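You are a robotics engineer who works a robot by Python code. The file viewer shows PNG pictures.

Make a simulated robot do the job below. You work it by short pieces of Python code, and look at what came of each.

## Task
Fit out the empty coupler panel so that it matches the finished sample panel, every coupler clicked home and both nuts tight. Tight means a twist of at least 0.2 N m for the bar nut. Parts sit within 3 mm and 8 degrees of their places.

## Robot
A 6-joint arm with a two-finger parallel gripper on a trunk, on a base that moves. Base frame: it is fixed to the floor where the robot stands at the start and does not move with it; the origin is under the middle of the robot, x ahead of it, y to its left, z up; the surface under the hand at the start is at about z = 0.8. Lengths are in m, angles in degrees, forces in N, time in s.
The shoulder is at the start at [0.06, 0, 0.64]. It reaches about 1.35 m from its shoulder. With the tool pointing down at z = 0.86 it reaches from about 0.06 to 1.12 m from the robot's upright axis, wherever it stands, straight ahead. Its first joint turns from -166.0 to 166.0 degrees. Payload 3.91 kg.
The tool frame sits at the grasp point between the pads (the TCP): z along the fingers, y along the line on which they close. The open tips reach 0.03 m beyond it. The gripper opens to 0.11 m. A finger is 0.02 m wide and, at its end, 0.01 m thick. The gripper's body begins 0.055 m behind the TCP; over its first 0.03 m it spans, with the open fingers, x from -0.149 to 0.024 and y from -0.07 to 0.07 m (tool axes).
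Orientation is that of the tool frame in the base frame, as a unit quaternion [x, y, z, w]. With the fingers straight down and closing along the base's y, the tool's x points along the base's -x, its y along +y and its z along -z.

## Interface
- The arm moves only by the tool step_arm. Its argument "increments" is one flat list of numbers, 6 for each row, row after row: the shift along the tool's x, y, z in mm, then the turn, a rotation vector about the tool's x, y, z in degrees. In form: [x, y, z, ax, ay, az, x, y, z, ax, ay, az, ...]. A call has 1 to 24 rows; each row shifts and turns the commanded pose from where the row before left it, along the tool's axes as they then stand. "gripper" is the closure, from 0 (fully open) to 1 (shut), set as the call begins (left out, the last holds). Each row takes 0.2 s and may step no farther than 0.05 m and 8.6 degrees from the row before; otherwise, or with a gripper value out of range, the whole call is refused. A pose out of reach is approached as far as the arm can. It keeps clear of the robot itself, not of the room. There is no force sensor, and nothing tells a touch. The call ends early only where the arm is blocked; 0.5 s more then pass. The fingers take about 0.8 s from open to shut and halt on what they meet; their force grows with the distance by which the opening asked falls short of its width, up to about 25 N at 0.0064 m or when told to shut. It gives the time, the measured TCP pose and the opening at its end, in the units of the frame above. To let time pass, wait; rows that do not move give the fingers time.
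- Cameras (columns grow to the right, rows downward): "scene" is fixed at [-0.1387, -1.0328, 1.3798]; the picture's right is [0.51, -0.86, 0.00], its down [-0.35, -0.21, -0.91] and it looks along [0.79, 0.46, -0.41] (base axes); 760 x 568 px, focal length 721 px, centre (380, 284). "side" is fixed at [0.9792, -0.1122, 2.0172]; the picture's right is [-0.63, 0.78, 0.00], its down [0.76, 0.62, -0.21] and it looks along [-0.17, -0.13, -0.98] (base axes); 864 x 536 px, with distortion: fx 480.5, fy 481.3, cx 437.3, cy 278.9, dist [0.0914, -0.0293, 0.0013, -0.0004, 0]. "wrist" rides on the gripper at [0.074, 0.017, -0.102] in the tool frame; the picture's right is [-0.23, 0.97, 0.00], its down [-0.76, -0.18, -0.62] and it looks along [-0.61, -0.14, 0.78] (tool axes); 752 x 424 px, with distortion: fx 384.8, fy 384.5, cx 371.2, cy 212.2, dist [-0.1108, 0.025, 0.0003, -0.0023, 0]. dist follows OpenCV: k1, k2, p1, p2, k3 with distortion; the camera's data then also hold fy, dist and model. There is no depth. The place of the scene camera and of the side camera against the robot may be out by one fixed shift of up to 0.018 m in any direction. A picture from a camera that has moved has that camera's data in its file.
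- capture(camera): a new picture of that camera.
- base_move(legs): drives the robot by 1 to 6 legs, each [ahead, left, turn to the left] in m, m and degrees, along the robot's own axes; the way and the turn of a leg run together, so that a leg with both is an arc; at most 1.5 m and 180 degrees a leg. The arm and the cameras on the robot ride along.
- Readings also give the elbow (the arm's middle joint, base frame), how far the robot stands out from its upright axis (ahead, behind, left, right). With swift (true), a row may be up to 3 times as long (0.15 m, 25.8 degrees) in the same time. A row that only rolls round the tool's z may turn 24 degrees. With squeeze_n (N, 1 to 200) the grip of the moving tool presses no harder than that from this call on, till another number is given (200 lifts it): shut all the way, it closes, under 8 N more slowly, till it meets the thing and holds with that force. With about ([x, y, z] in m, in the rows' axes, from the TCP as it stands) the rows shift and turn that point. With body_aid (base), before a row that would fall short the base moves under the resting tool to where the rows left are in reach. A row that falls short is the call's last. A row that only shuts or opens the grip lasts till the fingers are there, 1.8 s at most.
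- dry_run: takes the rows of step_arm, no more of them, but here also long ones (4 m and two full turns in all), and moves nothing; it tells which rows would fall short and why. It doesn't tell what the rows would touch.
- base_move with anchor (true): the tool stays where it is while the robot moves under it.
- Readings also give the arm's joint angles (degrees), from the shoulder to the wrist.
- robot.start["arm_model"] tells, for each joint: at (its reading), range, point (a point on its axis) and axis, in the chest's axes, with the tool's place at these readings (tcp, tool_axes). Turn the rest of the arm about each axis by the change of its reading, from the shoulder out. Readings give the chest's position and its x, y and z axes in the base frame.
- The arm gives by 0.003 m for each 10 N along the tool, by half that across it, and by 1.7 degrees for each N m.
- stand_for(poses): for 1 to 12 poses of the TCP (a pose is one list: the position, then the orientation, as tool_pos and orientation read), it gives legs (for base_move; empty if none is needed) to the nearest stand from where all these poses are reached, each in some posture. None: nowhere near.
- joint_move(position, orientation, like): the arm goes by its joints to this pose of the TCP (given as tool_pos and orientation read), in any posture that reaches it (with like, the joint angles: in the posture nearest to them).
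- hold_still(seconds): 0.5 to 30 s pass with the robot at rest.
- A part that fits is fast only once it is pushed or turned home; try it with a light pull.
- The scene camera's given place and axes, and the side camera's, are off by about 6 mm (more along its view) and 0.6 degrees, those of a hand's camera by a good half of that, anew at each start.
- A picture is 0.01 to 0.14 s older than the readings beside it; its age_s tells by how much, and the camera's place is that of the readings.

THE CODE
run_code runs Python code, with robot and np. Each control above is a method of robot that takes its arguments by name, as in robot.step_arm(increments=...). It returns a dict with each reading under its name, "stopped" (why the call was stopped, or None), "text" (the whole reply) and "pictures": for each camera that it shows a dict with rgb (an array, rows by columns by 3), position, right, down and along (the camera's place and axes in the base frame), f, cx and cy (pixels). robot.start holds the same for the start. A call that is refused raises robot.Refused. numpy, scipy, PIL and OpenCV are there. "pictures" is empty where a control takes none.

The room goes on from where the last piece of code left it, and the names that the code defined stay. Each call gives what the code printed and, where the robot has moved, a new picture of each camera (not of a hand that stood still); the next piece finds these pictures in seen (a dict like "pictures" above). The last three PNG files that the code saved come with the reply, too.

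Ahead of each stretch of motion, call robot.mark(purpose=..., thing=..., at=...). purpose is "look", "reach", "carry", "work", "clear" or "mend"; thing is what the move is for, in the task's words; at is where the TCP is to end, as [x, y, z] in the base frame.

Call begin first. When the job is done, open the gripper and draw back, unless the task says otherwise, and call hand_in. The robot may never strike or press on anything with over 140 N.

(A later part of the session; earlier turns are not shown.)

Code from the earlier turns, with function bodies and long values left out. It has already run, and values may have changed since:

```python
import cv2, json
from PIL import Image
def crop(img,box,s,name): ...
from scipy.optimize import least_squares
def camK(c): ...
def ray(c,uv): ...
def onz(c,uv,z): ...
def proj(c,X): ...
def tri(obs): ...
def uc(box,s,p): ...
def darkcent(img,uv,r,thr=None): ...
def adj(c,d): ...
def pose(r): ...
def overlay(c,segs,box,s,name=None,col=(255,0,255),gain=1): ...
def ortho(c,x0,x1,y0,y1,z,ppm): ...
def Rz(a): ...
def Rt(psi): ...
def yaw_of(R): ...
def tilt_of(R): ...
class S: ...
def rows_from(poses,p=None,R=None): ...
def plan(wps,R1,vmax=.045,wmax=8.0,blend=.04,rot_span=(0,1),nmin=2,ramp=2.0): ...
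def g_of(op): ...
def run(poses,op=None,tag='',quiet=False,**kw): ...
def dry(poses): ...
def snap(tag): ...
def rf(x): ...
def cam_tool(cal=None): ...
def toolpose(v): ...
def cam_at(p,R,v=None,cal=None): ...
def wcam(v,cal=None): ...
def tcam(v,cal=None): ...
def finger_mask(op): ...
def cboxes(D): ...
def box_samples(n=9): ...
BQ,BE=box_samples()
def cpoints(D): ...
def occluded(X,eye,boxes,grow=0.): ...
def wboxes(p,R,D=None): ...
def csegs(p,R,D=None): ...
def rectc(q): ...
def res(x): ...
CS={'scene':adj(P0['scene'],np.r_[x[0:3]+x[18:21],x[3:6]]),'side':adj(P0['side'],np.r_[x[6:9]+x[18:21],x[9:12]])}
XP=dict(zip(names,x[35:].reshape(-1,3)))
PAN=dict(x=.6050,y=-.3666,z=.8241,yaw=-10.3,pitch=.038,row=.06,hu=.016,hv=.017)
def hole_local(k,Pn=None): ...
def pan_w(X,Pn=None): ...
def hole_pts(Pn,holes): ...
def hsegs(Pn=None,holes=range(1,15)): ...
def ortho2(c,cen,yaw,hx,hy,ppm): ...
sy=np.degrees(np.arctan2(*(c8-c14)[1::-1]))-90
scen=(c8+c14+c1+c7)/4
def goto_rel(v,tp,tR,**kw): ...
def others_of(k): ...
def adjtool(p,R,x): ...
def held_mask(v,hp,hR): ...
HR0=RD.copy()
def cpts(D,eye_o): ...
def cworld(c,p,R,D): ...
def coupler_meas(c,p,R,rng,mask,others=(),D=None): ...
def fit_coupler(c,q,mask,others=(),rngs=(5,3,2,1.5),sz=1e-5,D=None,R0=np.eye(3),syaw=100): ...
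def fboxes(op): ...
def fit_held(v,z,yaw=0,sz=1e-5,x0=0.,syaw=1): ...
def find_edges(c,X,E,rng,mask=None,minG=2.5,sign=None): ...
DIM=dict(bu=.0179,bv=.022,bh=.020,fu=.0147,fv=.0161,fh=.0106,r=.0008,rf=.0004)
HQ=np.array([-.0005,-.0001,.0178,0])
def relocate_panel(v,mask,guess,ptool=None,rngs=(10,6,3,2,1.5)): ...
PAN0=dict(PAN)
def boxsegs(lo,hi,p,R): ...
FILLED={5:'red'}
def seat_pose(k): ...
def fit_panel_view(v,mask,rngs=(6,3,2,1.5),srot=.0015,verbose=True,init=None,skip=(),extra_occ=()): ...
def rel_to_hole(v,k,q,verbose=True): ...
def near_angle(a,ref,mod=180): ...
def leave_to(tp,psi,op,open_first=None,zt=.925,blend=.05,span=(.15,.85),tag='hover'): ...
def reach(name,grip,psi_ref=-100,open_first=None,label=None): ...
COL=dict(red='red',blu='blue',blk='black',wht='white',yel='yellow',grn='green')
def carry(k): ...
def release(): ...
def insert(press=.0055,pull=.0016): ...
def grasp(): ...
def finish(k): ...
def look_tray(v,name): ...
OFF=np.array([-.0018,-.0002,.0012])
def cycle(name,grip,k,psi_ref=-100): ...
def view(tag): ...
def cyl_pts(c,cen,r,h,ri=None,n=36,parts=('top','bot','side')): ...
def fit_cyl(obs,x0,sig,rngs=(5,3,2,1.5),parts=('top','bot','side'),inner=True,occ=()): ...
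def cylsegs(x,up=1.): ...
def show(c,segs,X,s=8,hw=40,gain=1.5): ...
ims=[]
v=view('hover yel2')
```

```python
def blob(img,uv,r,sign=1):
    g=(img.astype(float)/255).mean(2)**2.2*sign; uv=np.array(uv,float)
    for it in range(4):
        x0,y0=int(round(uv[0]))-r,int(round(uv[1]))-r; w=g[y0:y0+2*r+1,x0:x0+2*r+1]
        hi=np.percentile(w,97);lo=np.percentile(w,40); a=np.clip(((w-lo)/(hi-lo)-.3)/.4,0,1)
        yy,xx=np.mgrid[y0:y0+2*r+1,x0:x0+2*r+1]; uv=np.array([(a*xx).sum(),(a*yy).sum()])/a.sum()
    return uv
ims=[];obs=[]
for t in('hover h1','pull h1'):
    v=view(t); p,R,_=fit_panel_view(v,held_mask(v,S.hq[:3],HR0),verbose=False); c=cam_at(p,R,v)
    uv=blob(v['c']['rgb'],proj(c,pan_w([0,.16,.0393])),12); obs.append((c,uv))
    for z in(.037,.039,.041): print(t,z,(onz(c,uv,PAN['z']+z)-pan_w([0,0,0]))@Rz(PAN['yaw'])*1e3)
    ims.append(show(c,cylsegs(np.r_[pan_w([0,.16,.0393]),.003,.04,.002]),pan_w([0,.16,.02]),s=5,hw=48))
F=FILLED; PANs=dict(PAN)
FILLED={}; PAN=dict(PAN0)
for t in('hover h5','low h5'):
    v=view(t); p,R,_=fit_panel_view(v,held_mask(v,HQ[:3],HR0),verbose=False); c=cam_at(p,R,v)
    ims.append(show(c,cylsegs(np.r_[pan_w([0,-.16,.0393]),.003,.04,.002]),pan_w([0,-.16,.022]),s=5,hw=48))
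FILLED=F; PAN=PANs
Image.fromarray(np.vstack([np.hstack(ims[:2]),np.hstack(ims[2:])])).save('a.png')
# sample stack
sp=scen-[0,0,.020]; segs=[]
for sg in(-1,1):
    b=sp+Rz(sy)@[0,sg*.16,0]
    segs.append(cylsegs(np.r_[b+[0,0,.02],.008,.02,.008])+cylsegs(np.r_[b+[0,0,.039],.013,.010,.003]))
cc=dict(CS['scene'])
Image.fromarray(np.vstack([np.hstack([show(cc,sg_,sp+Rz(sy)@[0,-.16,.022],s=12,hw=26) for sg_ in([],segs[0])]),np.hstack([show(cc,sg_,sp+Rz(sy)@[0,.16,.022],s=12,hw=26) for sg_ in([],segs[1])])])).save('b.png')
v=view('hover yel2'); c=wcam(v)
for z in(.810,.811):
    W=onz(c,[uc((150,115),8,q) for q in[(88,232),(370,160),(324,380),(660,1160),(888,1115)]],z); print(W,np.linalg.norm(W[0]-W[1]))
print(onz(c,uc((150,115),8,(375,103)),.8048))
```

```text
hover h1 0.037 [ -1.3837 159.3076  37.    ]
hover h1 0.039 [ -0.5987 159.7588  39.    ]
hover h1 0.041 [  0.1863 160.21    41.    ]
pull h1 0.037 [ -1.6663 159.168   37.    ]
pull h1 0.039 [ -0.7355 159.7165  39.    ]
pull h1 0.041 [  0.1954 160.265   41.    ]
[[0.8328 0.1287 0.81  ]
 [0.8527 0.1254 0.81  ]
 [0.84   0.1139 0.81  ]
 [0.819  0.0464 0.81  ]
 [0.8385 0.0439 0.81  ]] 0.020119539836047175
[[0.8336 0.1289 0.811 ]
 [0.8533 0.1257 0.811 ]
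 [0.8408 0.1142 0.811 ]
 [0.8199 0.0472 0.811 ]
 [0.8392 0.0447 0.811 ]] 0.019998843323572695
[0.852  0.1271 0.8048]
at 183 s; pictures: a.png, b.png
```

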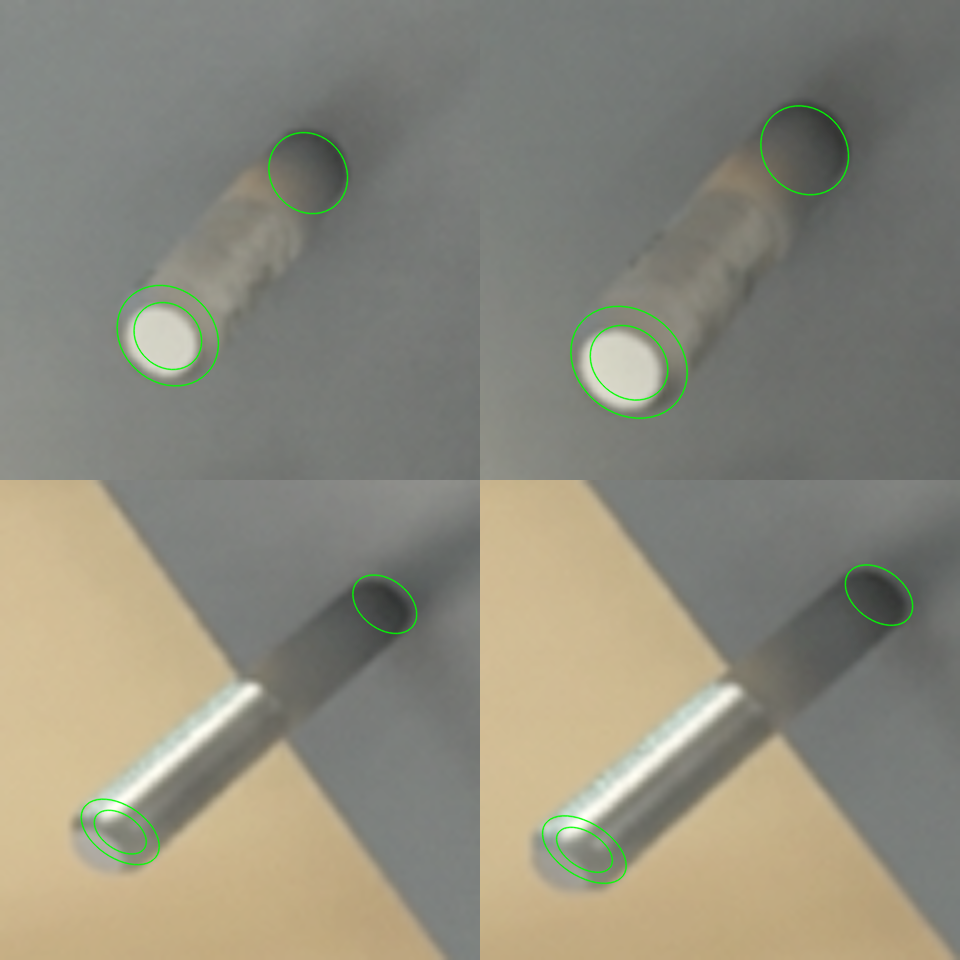

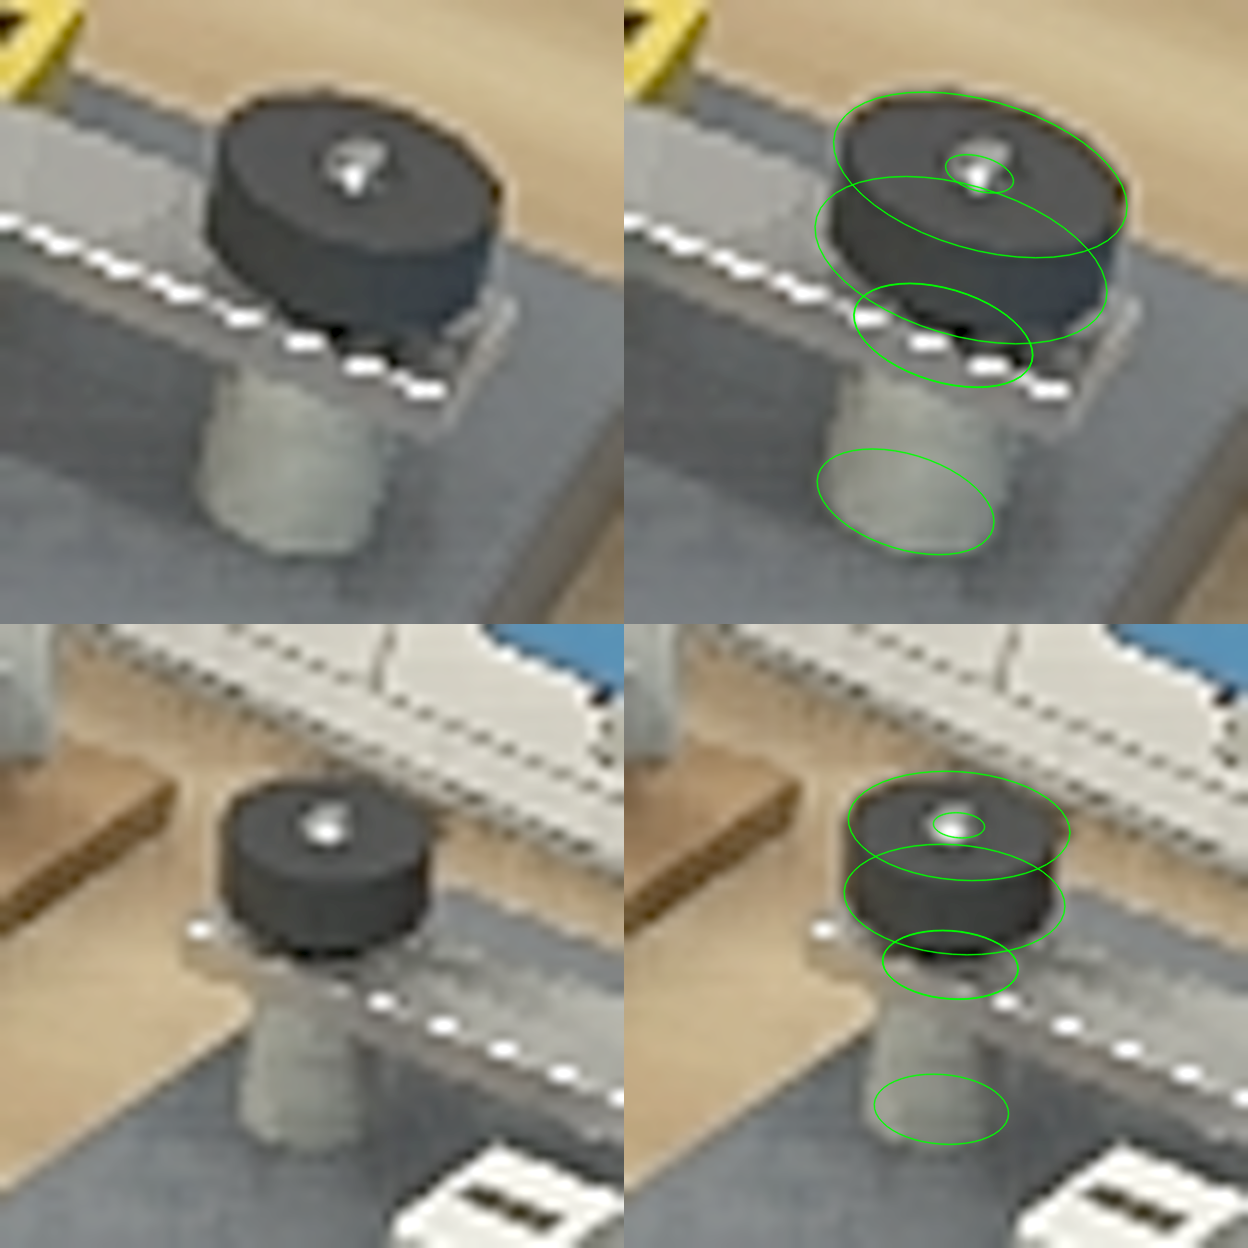

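```python
ZSTUD=.0405; ZFLOOR=.8047
SP=dict(r=.0080,h=.020,ri=.0035)
def stud(i): return pan_w([0,.16 if i==1 else -.16,ZSTUD])
def reach_cyl(name,xy,ztop,D,psi,op,label,depth):
    S.name=name; S.D=D; S.depth=depth
    robot.mark(purpose='reach',thing=label,at=[float(xy[0]),float(xy[1]),ztop+.03-depth])
    leave_to(np.r_[xy,ztop+.042]-np.array([-.001,.0015,.002]),psi,op,tag='hover '+name)
    v=snap('hover '+name); c=wcam(v)
    x,e,n=fit_cyl([(c,finger_mask(v['op']))],[*xy,ztop,D['r'],D['h'],D['ri']],[.01,.01,.0005,.0001,.001,.0002],rngs=(7,4,3,2,1.5))
    print('  fit',np.round(x*1e3,1),e,n); S.x=x; S.v=v; S.im1=show(c,cylsegs(x),x[:3]-[0,0,.005],s=5,hw=60)
release()
reach_cyl('sp1',np.array([.9453,-.1732]),ZFLOOR+.020,SP,-120,.030,'spacer',.012)
Image.fromarray(S.im1).save('a.png')
```

```text
hover sp1 t=186.1 n=10 pos [ 0.9452 -0.1732  0.8669] meas-cmd mm [-1.1  1.5  2.2] yaw -119.90 (cmd -120.00) tilt [0.14 0.21] op 0.03 stopped None
  fit [ 945.8 -173.   824.7    7.7   21.2    3.5] 0.13 77
at 186 s; pictures: scene, wrist, side, a.png
```

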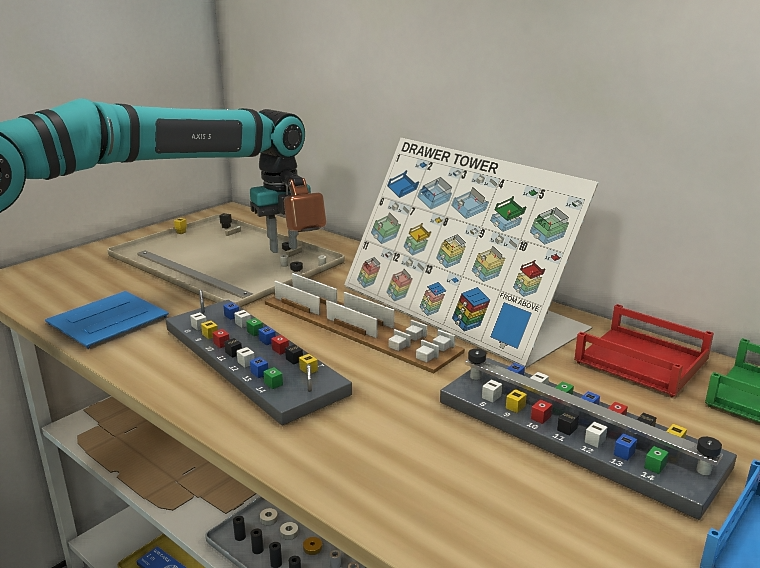

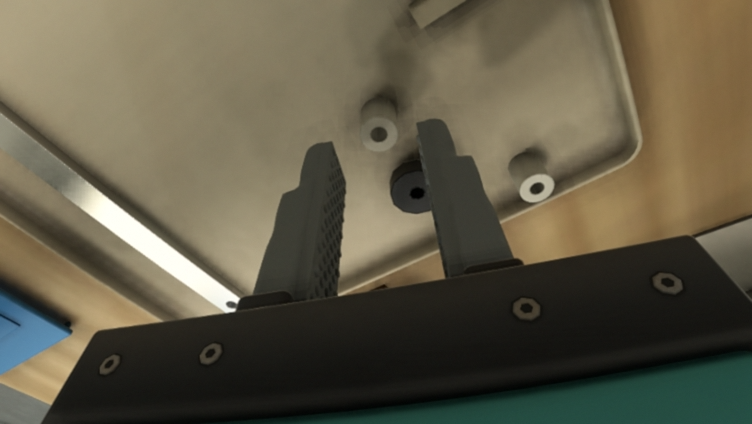

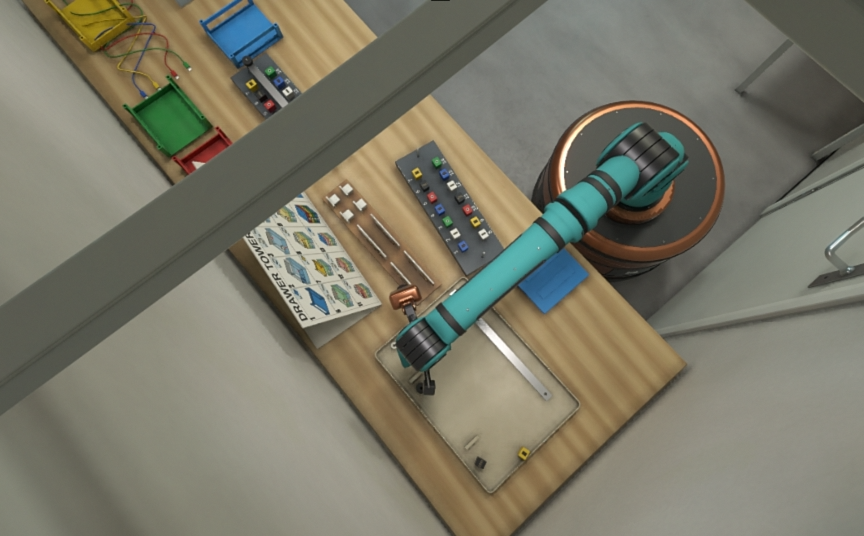

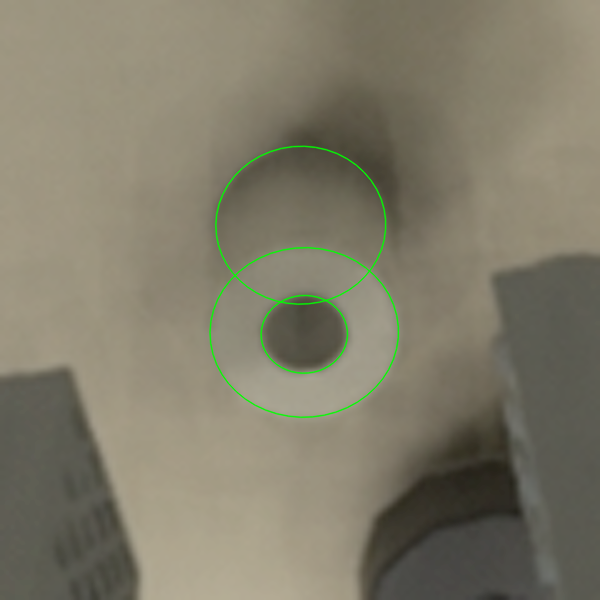

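```python
c=wcam(S.v); x2=fit_cyl([(c,finger_mask(S.v['op']))],[.9803,-.2423,ZFLOOR+.02,.008,.02,.0035],[.01,.01,.0005,.0001,.001,.0002]); print('sp2',x2)
print('rim',onz(c,[(480,228),(560,192),(610,169),(637,140)],.8135))
def tcamd(v): c=tcam(v); c['up']=-1.; return c
def grasp_cyl(width,tol=.0015):
    x,v,D=S.x,S.v,S.D
    cp,_=goto_rel(v,np.r_[x[:2],x[2]+.03-S.depth],S.R)
    assert np.linalg.norm((cp-S.p)[:2])<.008,(cp,S.p)
    run(plan([cp+[0,0,.016],cp],S.R,vmax=.014,blend=.008),tag='down')
    v=snap('at '+S.name); zt=toolpose(v)[0][2]-x[2]; c=tcamd(v)
    h,e,n=fit_cyl([(c,finger_mask(v['op']))],[0,0,(zt+.03-S.depth)/2,D['r'],D['h'],D['ri']],[.01,.01,.0004,.0002,.001,.0002],rngs=(4,3,2,1.5))
    print('  in open fingers',np.round(h*1e3,2),e,n,'z by reading %.1f'%(zt*1e3)); assert abs(h[0])<.003 and abs(h[1])<.003
    S.h=h.copy(); S.h[1]=0
    r=run([(S.p,S.R)],op=0,tag='close',quiet=True); print('  opening',r['opening']); assert abs(r['opening']-width)<tol
def cyl_mask(v,h):
    m=finger_mask(v['op']); X=np.vstack(cylsegs(h,-1.)); cv2.fillConvexPoly(m,cv2.convexHull(np.round(proj(cam_tool(),X)).astype(np.int32)),1)
    return cv2.dilate(m,np.ones((3,3),np.uint8))
def rel_to_stud(v,i,htot,refit=True,verbose=True):
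    D=S.D; h=S.h
    if refit:
        h2,e,n=fit_cyl([(tcamd(v),None)],h,[.002,.002,.00001,.0002,.0005,.0002],rngs=(2.5,1.5,1.5),parts=('top',),occ=fboxes(v['op']))
        if verbose: print('  held',np.round(h2*1e3,2),e,n)
        h=np.r_[h2[:2],h[2:]]; S.h=h
    p,R,_=fit_panel_view(v,cyl_mask(v,h),verbose=verbose)
    d=p+R@(h[:3]+[0,0,htot])-stud(i)
    if verbose: print('  bottom-stud tip mm',np.round(d*1e3,2),'tilt',np.round(tilt_of(R),2),'tool-cmd',np.round((p-v['cp'])*1e3,2))
    c=cam_at(p,R,v); S.im2=overlay(c,cylsegs(np.r_[stud(i),.003,ZSTUD+.0006,.002])+[s_@R.T+p for s_ in cylsegs(h,-1.)]+[s_ for k in FILLED if np.linalg.norm(seat_pose(k)[0]-stud(i))<.1 for s_ in csegs(*seat_pose(k))[:12]],(200,10,560,280),4,col=(0,255,0),gain=1.4)
    return d,p,R
def carry_cyl(i,psi,htot,label,gap=.007,zt=.945):
    R=Rt(psi); tp=stud(i)+[0,0,gap+htot]-R@S.h[:3]
    robot.mark(purpose='carry',thing=label,at=[float(a) for a in tp-[0,0,gap+(.04 if htot>.018 else .002)]])
    leave_to(tp-OFF,psi,None,zt=zt,span=(.15,.8),tag='hover stud%d'%i)
    v=snap('hover stud%d'%i); S.v=v; S.rel=rel_to_stud(v,i,htot); Image.fromarray(S.im2).save('a.png')
grasp_cyl(.015); carry_cyl(2,-110,.020,'spacer onto its stud')
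```

```text
sp2 (array([ 0.9808, -0.2422,  0.8246,  0.0078,  0.0202,  0.0035]), 0.08, 62)
rim [[ 0.9445 -0.2543  0.8135]
 [ 0.9877 -0.2624  0.8135]
 [ 1.0131 -0.2671  0.8135]
 [ 1.0296 -0.2605  0.8135]]
down t=186.8 n=2 pos [ 0.9468 -0.1714  0.8434] meas-cmd mm [-0.3  2.1  4. ] yaw -119.90 (cmd -120.00) tilt [0.14 0.21] op 0.03 stopped None
  in open fingers [-0.65 -0.14 17.77  7.76 23.24  3.51] 0.18 76 z by reading 17.5
  opening 0.0147
hover stud2 t=191.2 n=16 pos [ 0.5591 -0.5096  0.9091] meas-cmd mm [-1.9  1.5  0.9] yaw -109.79 (cmd -110.00) tilt [-0.19 -0.13] op 0.0147 stopped None
  held [-0.34  0.02 17.77  7.89 23.24  3.51] 0.12 41
  panel fit d [-2.5 -0.4 -1.8 -0.   0.3 -0.6] med 0.11 holes 0 couplers 54
  bottom-stud tip mm [-1.85 -0.53  5.73] tilt [0.08 0.01] tool-cmd [-3.77 -1.07 -0.07]
at 191 s; pictures: scene, wrist, side, a.png
```

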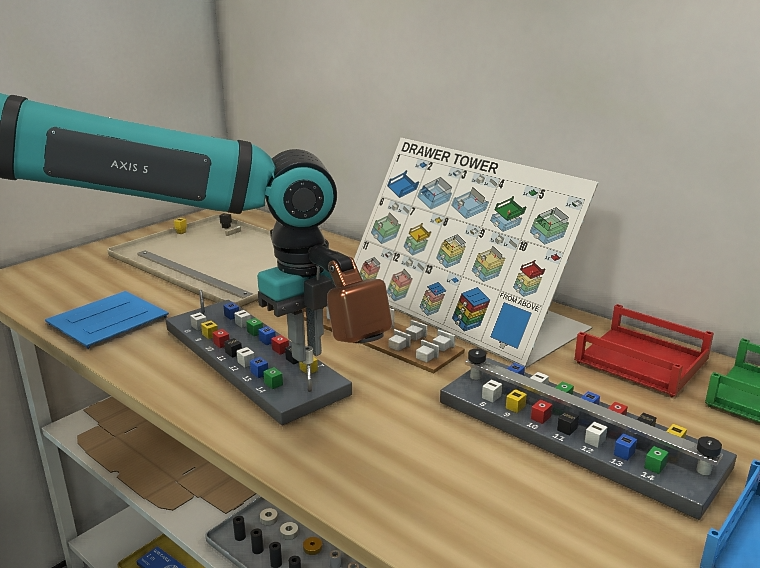

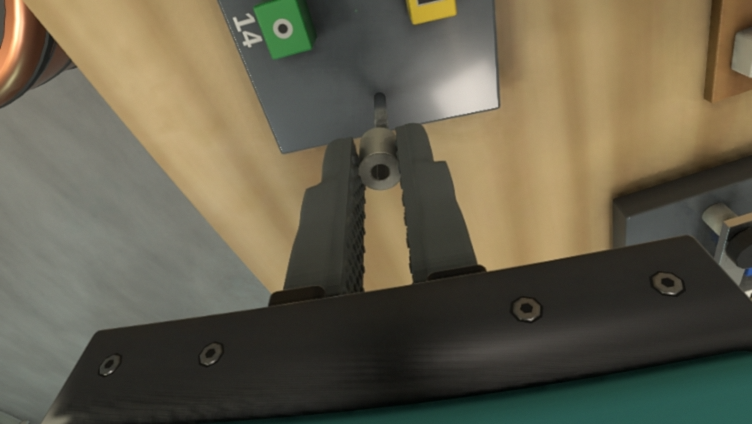

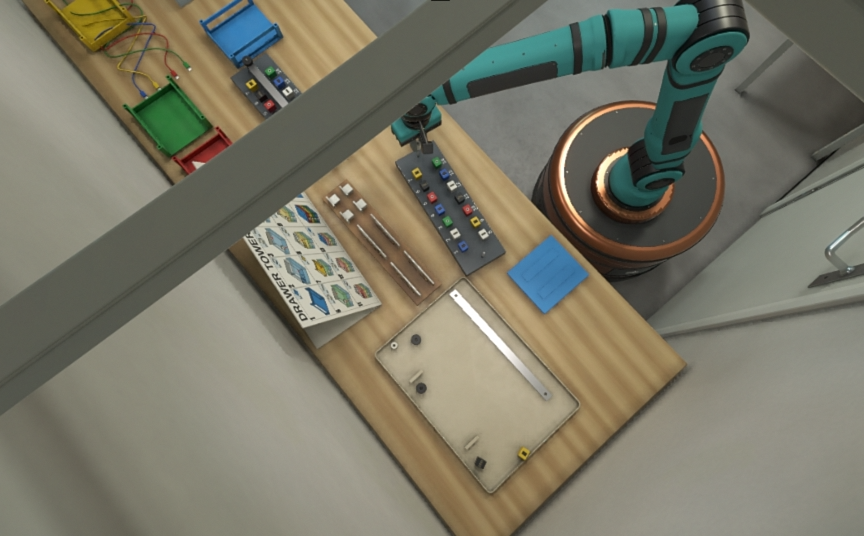

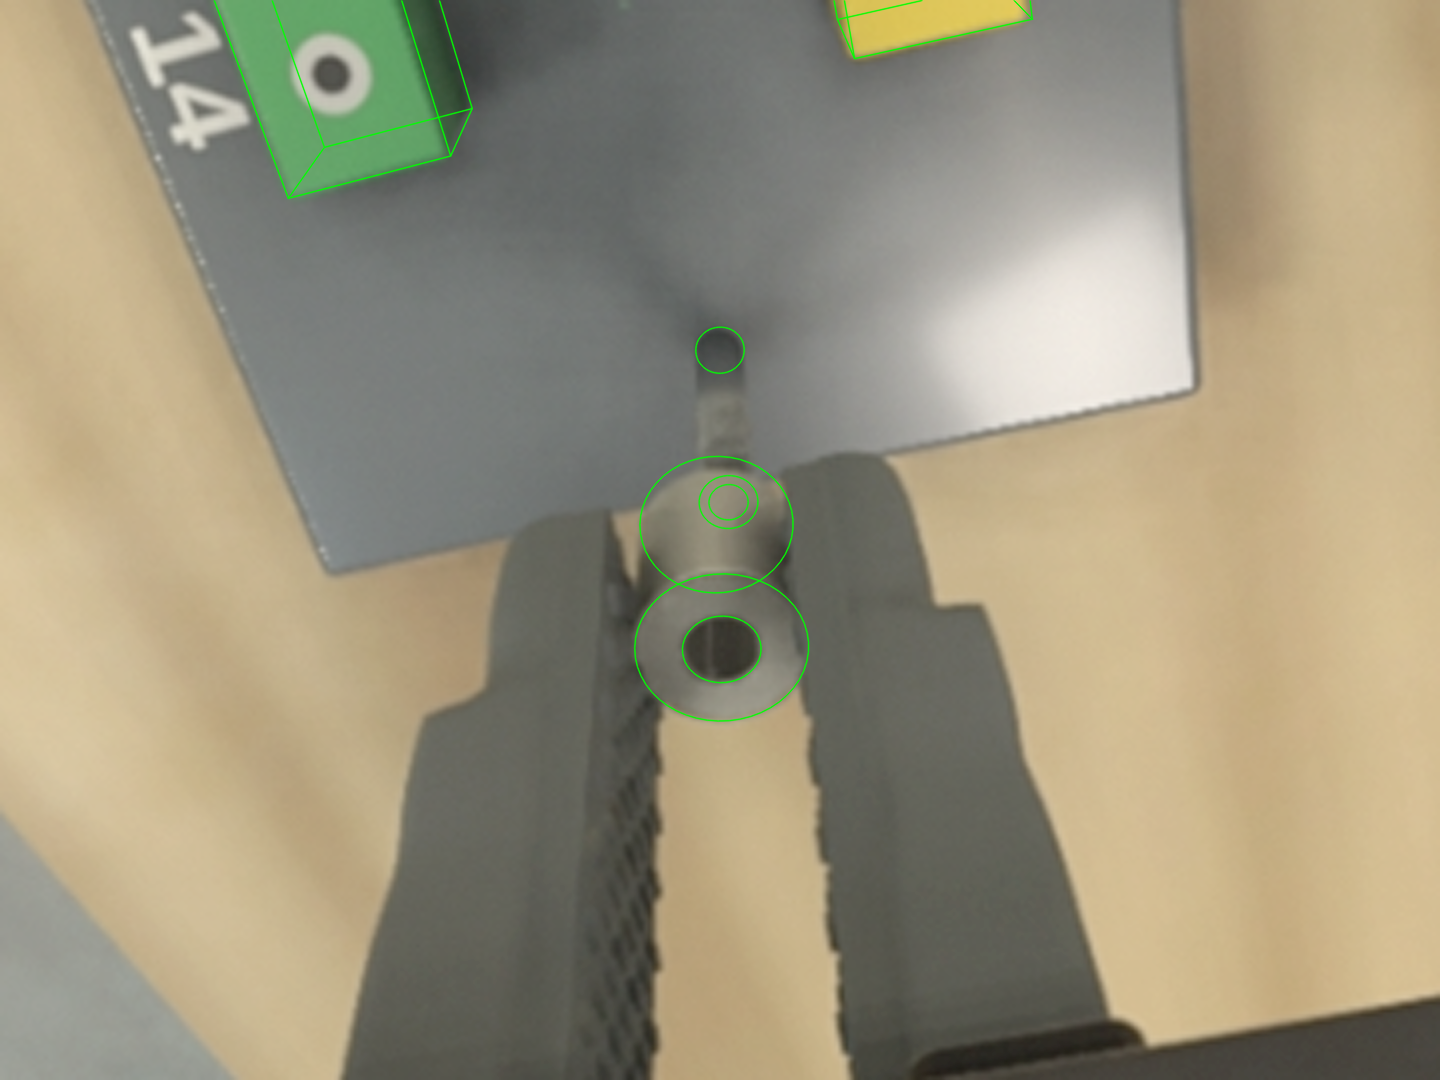

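```python
def put_spacer(i):
    d,p,R=S.rel; assert np.linalg.norm(d[:2])<.004
    base=S.p-d; off0=p-S.v['cp']; R1=S.R
    run([(base+[0,0,z],R1) for z in(.0035,.0005,-.005)],tag='engage')
    v=snap('engage'); d1,p1,_=rel_to_stud(v,i,.020); give=(p1-v['cp']-off0)[2]; print('  give %.1f'%(give*1e3)); assert give<.0022 and d1[2]<-.0025
    ztar=-ZSTUD-.0006-.0003
    b=S.p-[0,0,d1[2]]
    run(plan([b+[0,0,ztar]],R1,vmax=.018),tag='down')
    v=snap('spacer down'); d2,p2,_=rel_to_stud(v,i,.020); print('  give %.1f'%((p2-v['cp']-off0)[2]*1e3)); Image.fromarray(S.im2).save('a.png')
    assert d2[2]<-.039
put_spacer(2)
```

```text
engage t=192.2 n=3 pos [ 0.5612 -0.5093  0.8996] meas-cmd mm [-1.6  1.3  2.2] yaw -109.95 (cmd -110.00) tilt [-0.07  0.09] op 0.0147 stopped None
  held [-0.34  0.02 17.77  7.9  23.24  3.51] 0.12 41
  panel fit d [-2.  -1.4 -1.  -0.   0.2 -1.8] med 0.13 holes 0 couplers 76
  bottom-stud tip mm [ 0.73  0.16 -4.52] tilt [-0.02  0.07] tool-cmd [-2.99 -0.85  0.41]
  give 0.5
down t=193.3 n=4 pos [ 0.5608 -0.5092  0.8621] meas-cmd mm [-2.   1.4  1.5] yaw -109.95 (cmd -110.00) tilt [-0.09 -0.07] op 0.0147 stopped None
  held [-0.45 -0.03 17.77  7.95 23.24  3.63] 0.22 38
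  panel fit d [-1.8  0.  -2.   0.   0.3 -1.5] med 0.11 holes 0 couplers 88
  bottom-stud tip mm [  0.47  -0.01 -40.87] tilt [0.1 0. ] tool-cmd [-3.22 -1.02  0.94]
  give 1.0
at 193 s; pictures: scene, wrist, side, a.png
```

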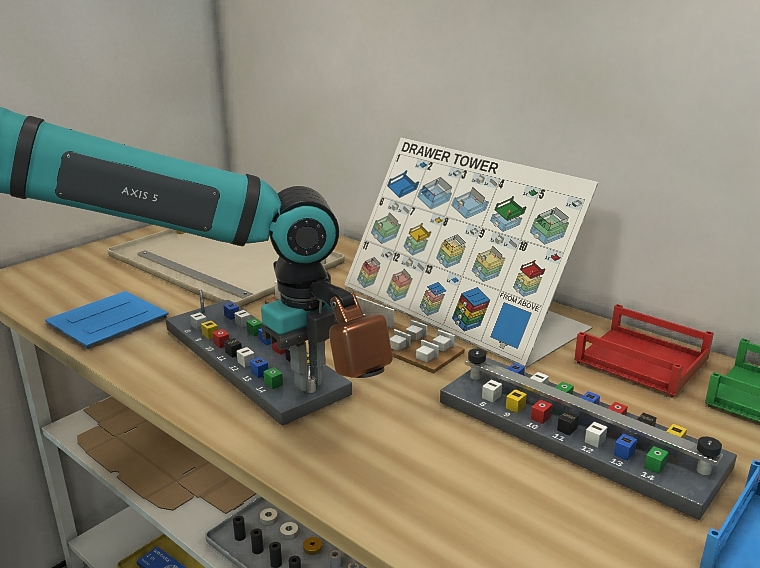

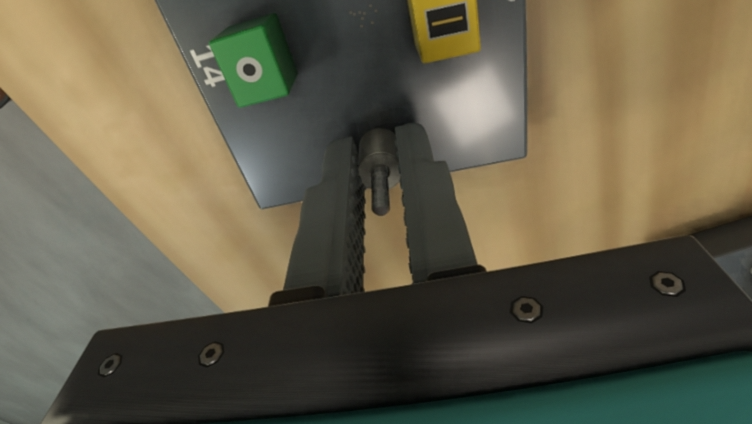

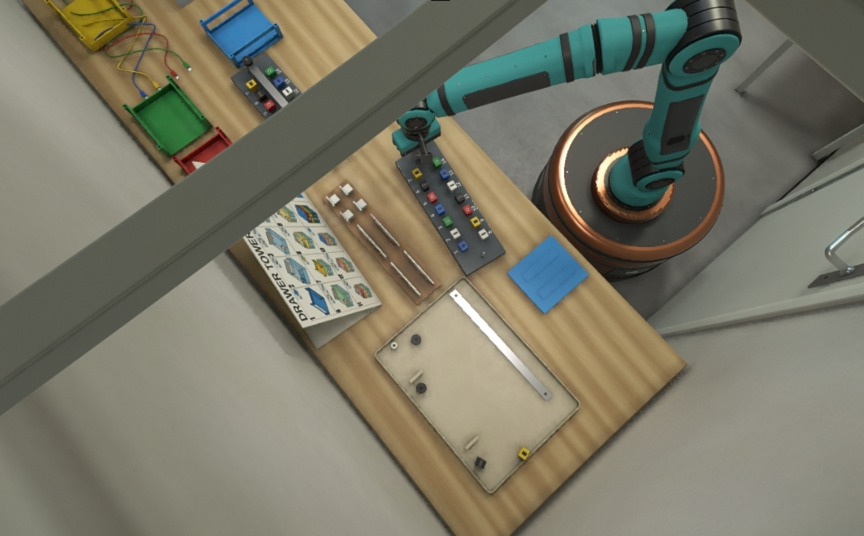

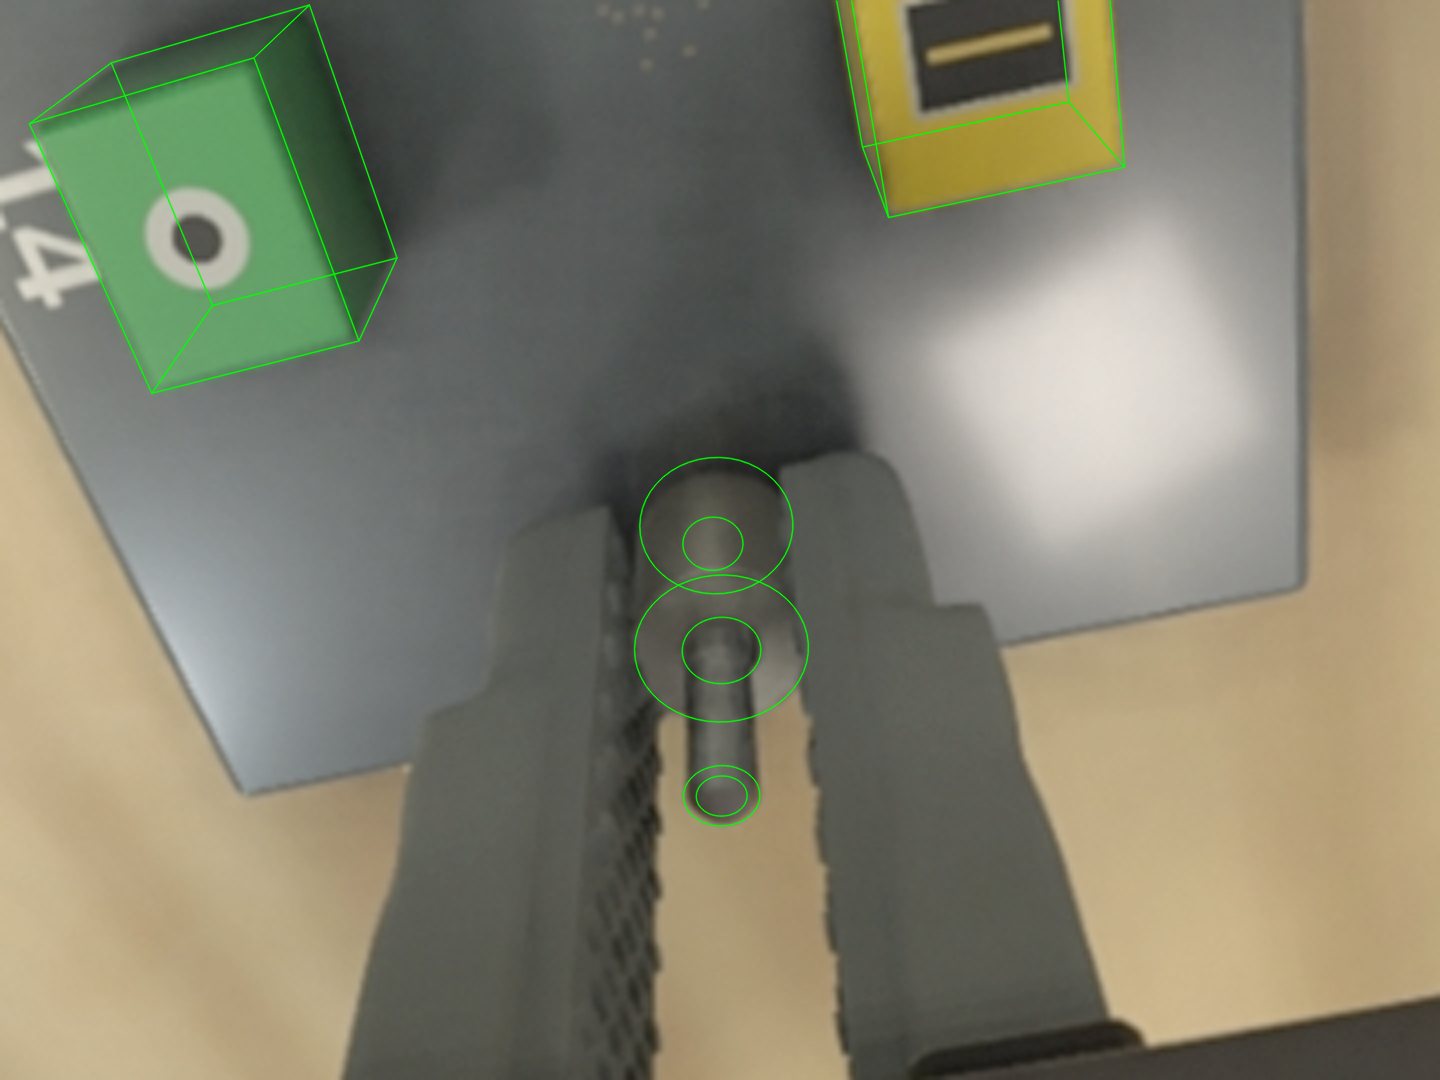

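```python
def reach_cyl(name,xy,ztop,D,psi,op,label,depth,zt=.945,blend=.035,span=(.15,.85)):
    S.name=name; S.D=D; S.depth=depth
    robot.mark(purpose='reach',thing=label,at=[float(xy[0]),float(xy[1]),ztop+.03-depth])
    leave_to(np.r_[xy,ztop+.042]-np.array([-.001,.0015,.002]),psi,op,zt=zt,blend=blend,span=span,tag='hover '+name)
    v=snap('hover '+name); c=wcam(v)
    x,e,n=fit_cyl([(c,finger_mask(v['op']))],[*xy,ztop,D['r'],D['h'],D['ri']],[.01,.01,.0005,.0001,.0005,.0002],rngs=(7,4,3,2,1.5))
    print('  fit',np.round(x*1e3,1),e,n); S.x=x; S.v=v; S.im1=show(c,cylsegs(x),x[:3]-[0,0,.005],s=5,hw=60); Image.fromarray(S.im1).save('b.png')
def let_go(thing,op):
    robot.mark(purpose='clear',thing=thing,at=[float(a) for a in S.p+[0,0,.05]])
    run([(S.p,S.R)],op=op,tag='open',quiet=True)
let_go('spacer',.028)
reach_cyl('sp2',np.array([.9808,-.2422]),ZFLOOR+.020,SP,-150,.028,'second spacer',.0078)
```

```text
hover sp2 t=197.5 n=16 pos [ 0.9807 -0.2424  0.867 ] meas-cmd mm [-1.1  1.3  2.3] yaw -149.98 (cmd -150.00) tilt [0.22 0.06] op 0.0276 stopped None
  fit [ 980.1 -241.9  824.7    7.8   21.3    3.5] 0.14 79
at 197 s; pictures: scene, wrist, side, b.png
```

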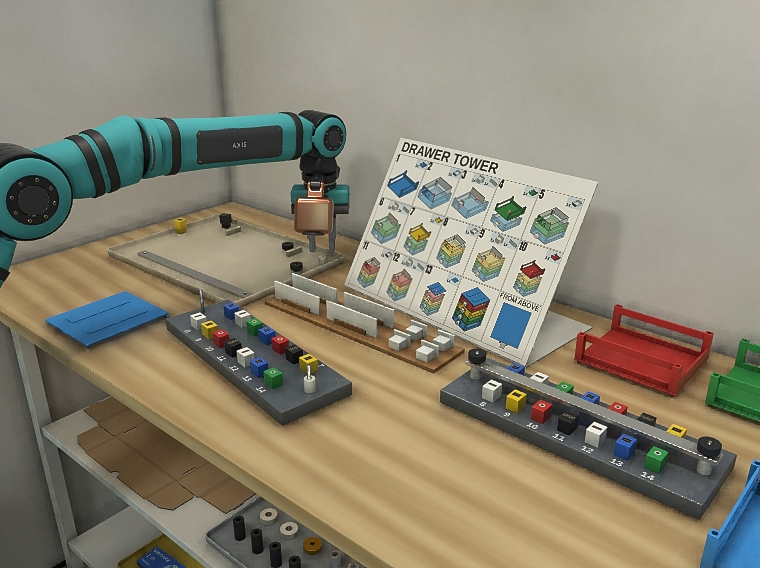

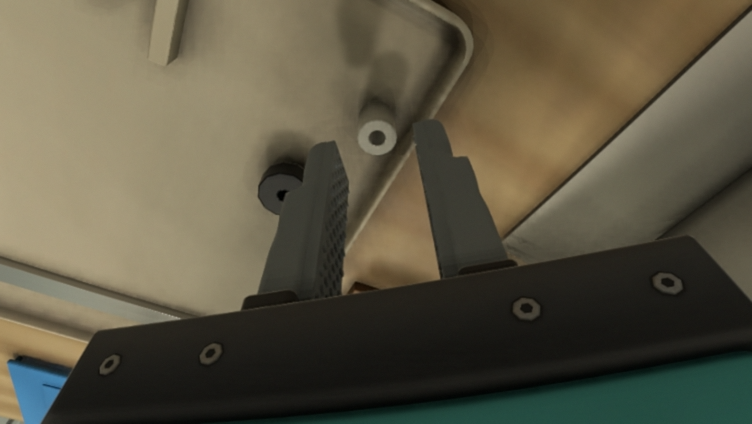

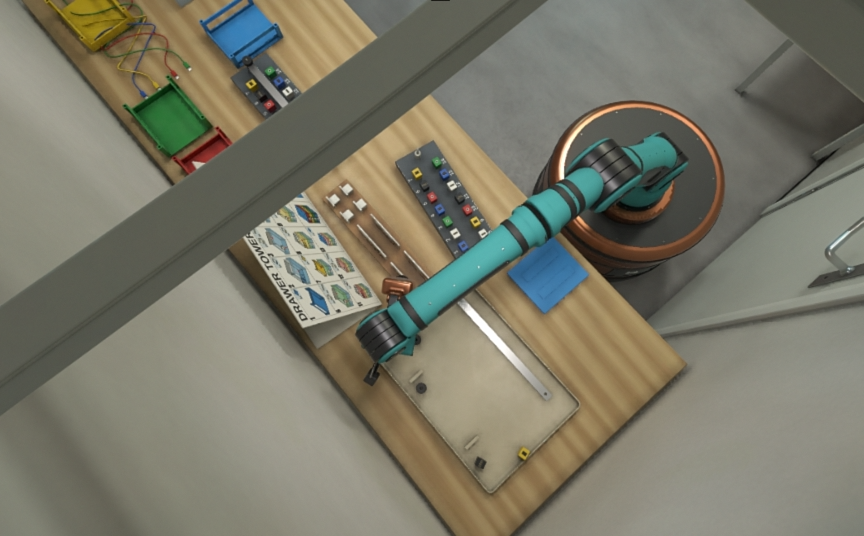

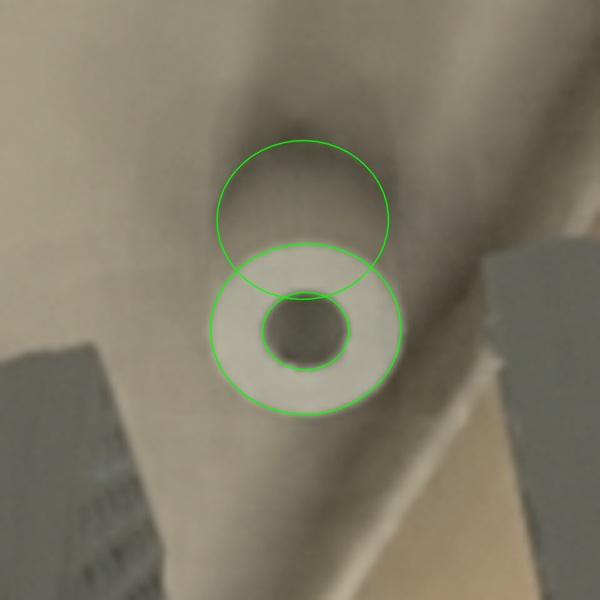

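```python
def visible_count(p,R,mask):
    c=cam_at(p,R); tot=0; occ=[wboxes(*seat_pose(k))[0] for k in FILLED]
    for k in FILLED:
        q,Q=seat_pose(k); X=(cpoints(DIM)[0][:len(BQ)])@Q.T+q; Y=X-c['position']
        ok=~occluded(X,c['position'],occ,-1e-4)&(Y@c['along']>.6*np.linalg.norm(Y,axis=1))&(X[:,2]>PAN['z']+.002)
        uv=np.round(proj(c,X)).astype(int); ok&=(uv[:,0]>4)&(uv[:,0]<747)&(uv[:,1]>4)&(uv[:,1]<419)
        tot+=(mask[uv[ok,1],uv[ok,0]]==0).sum()
    return tot
m=finger_mask(.015)
print({psi:visible_count(stud(1)+[0,0,.049],Rt(psi),m) for psi in range(-170,-50,10)})
grasp_cyl(.0147); carry_cyl(1,-150,.020,'second spacer onto its stud')
```

```text
{-170: np.int64(458), -160: np.int64(382), -150: np.int64(252), -140: np.int64(228), -130: np.int64(179), -120: np.int64(101), -110: np.int64(48), -100: np.int64(3), -90: np.int64(53), -80: np.int64(132), -70: np.int64(226), -60: np.int64(318)}
down t=198.2 n=2 pos [ 0.9801 -0.2418  0.8462] meas-cmd mm [-1.6  1.1  2.3] yaw -149.87 (cmd -150.00) tilt [0.22 0.06] op 0.0273 stopped None
  in open fingers [-0.75  0.29 22.35  7.78 21.11  3.56] 0.14 78 z by reading 22.5
  opening 0.015
hover stud1 t=202.1 n=11 pos [ 0.67   -0.2092  0.913 ] meas-cmd mm [-1.3  1.6  0.2] yaw -149.87 (cmd -150.00) tilt [0.19 0.17] op 0.015 stopped None
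  held [-0.31  0.03 22.35  7.72 21.11  3.57] 0.19 42
  panel fit d [-1.6  0.1  0.3 -0.7 -0.7 -1.7] med 0.08 holes 0 couplers 232
  bottom-stud tip mm [0.14 1.04 6.04] tilt [0.2  0.15] tool-cmd [-1.95  0.5   0.24]
at 202 s; pictures: scene, wrist, side, a.png
```

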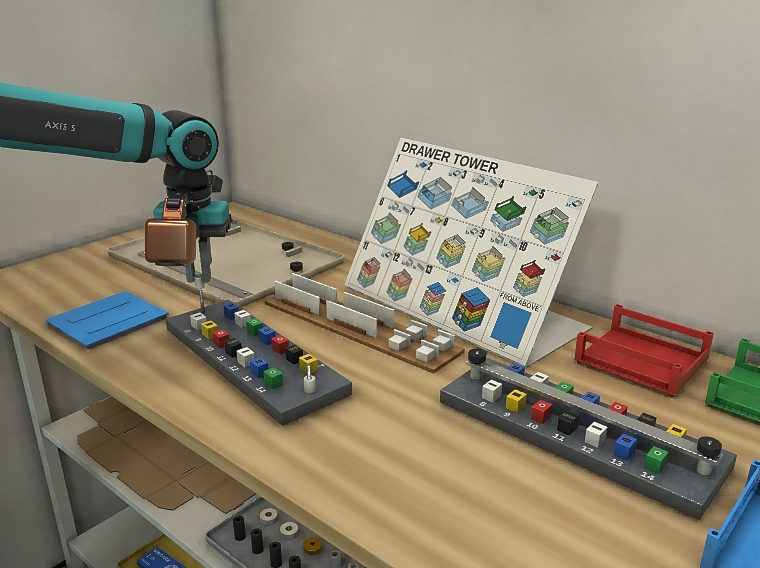

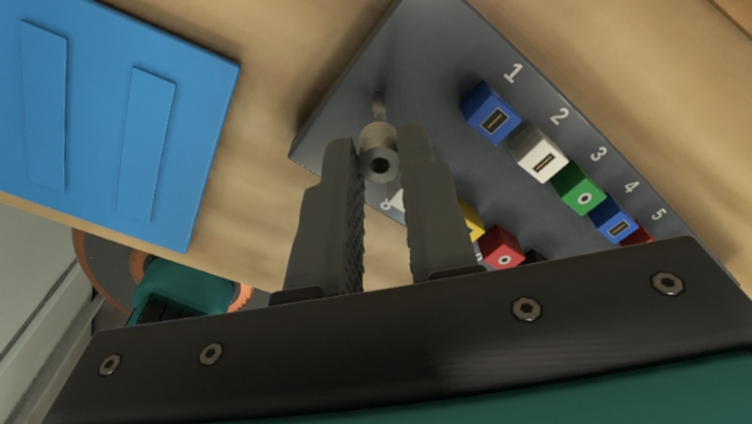

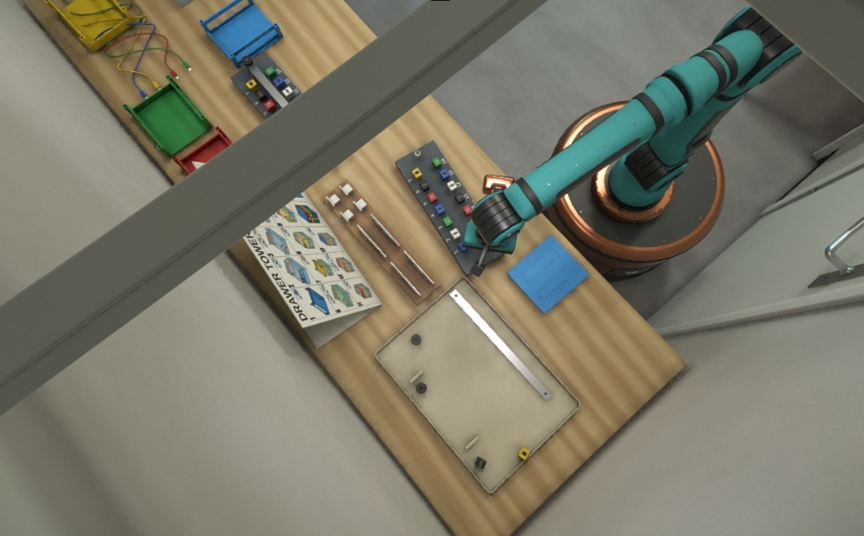

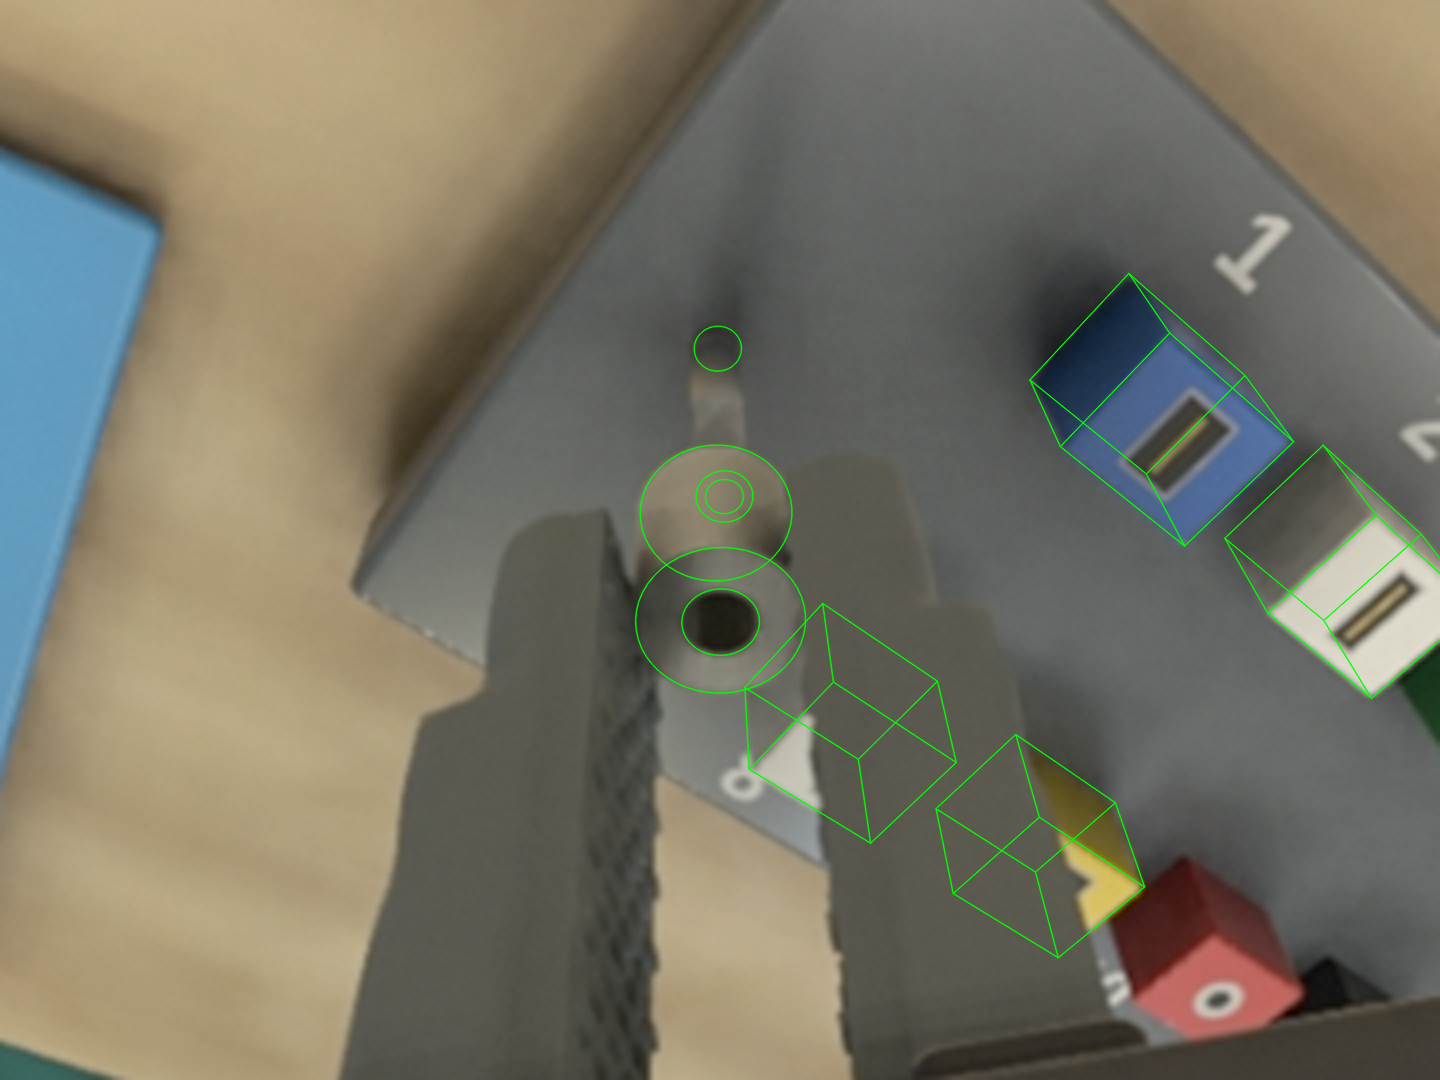

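```python
put_spacer(1)
```

```text
engage t=203.2 n=3 pos [ 0.6701 -0.2094  0.903 ] meas-cmd mm [-1.   2.4  1.3] yaw -149.87 (cmd -150.00) tilt [0.08 0.14] op 0.015 stopped None
  held [-0.33  0.02 22.35  7.77 21.11  3.57] 0.2 42
  panel fit d [-0.6 -1.5 -0.6 -1.  -0.7 -3.3] med 0.10 holes 0 couplers 207
  bottom-stud tip mm [-0.04  0.34 -4.66] tilt [0.12 0.13] tool-cmd [-1.98  0.9   0.58]
  give 0.3
down t=204.5 n=4 pos [ 0.6693 -0.2105  0.8659] meas-cmd mm [-1.8  1.3  0.9] yaw -149.87 (cmd -150.00) tilt [0.19 0.17] op 0.015 stopped None
  held [-0.42 -0.13 22.35  7.99 21.11  3.61] 0.23 39
  panel fit d [-0.1 -0.7 -1.2 -0.3 -0.6 -0.3] med 0.10 holes 0 couplers 134
  bottom-stud tip mm [ -0.78   0.16 -41.54] tilt [0.11 0.14] tool-cmd [-2.55  0.65  0.44]
  give 0.2
at 204 s; pictures: scene, wrist, side, a.png
```

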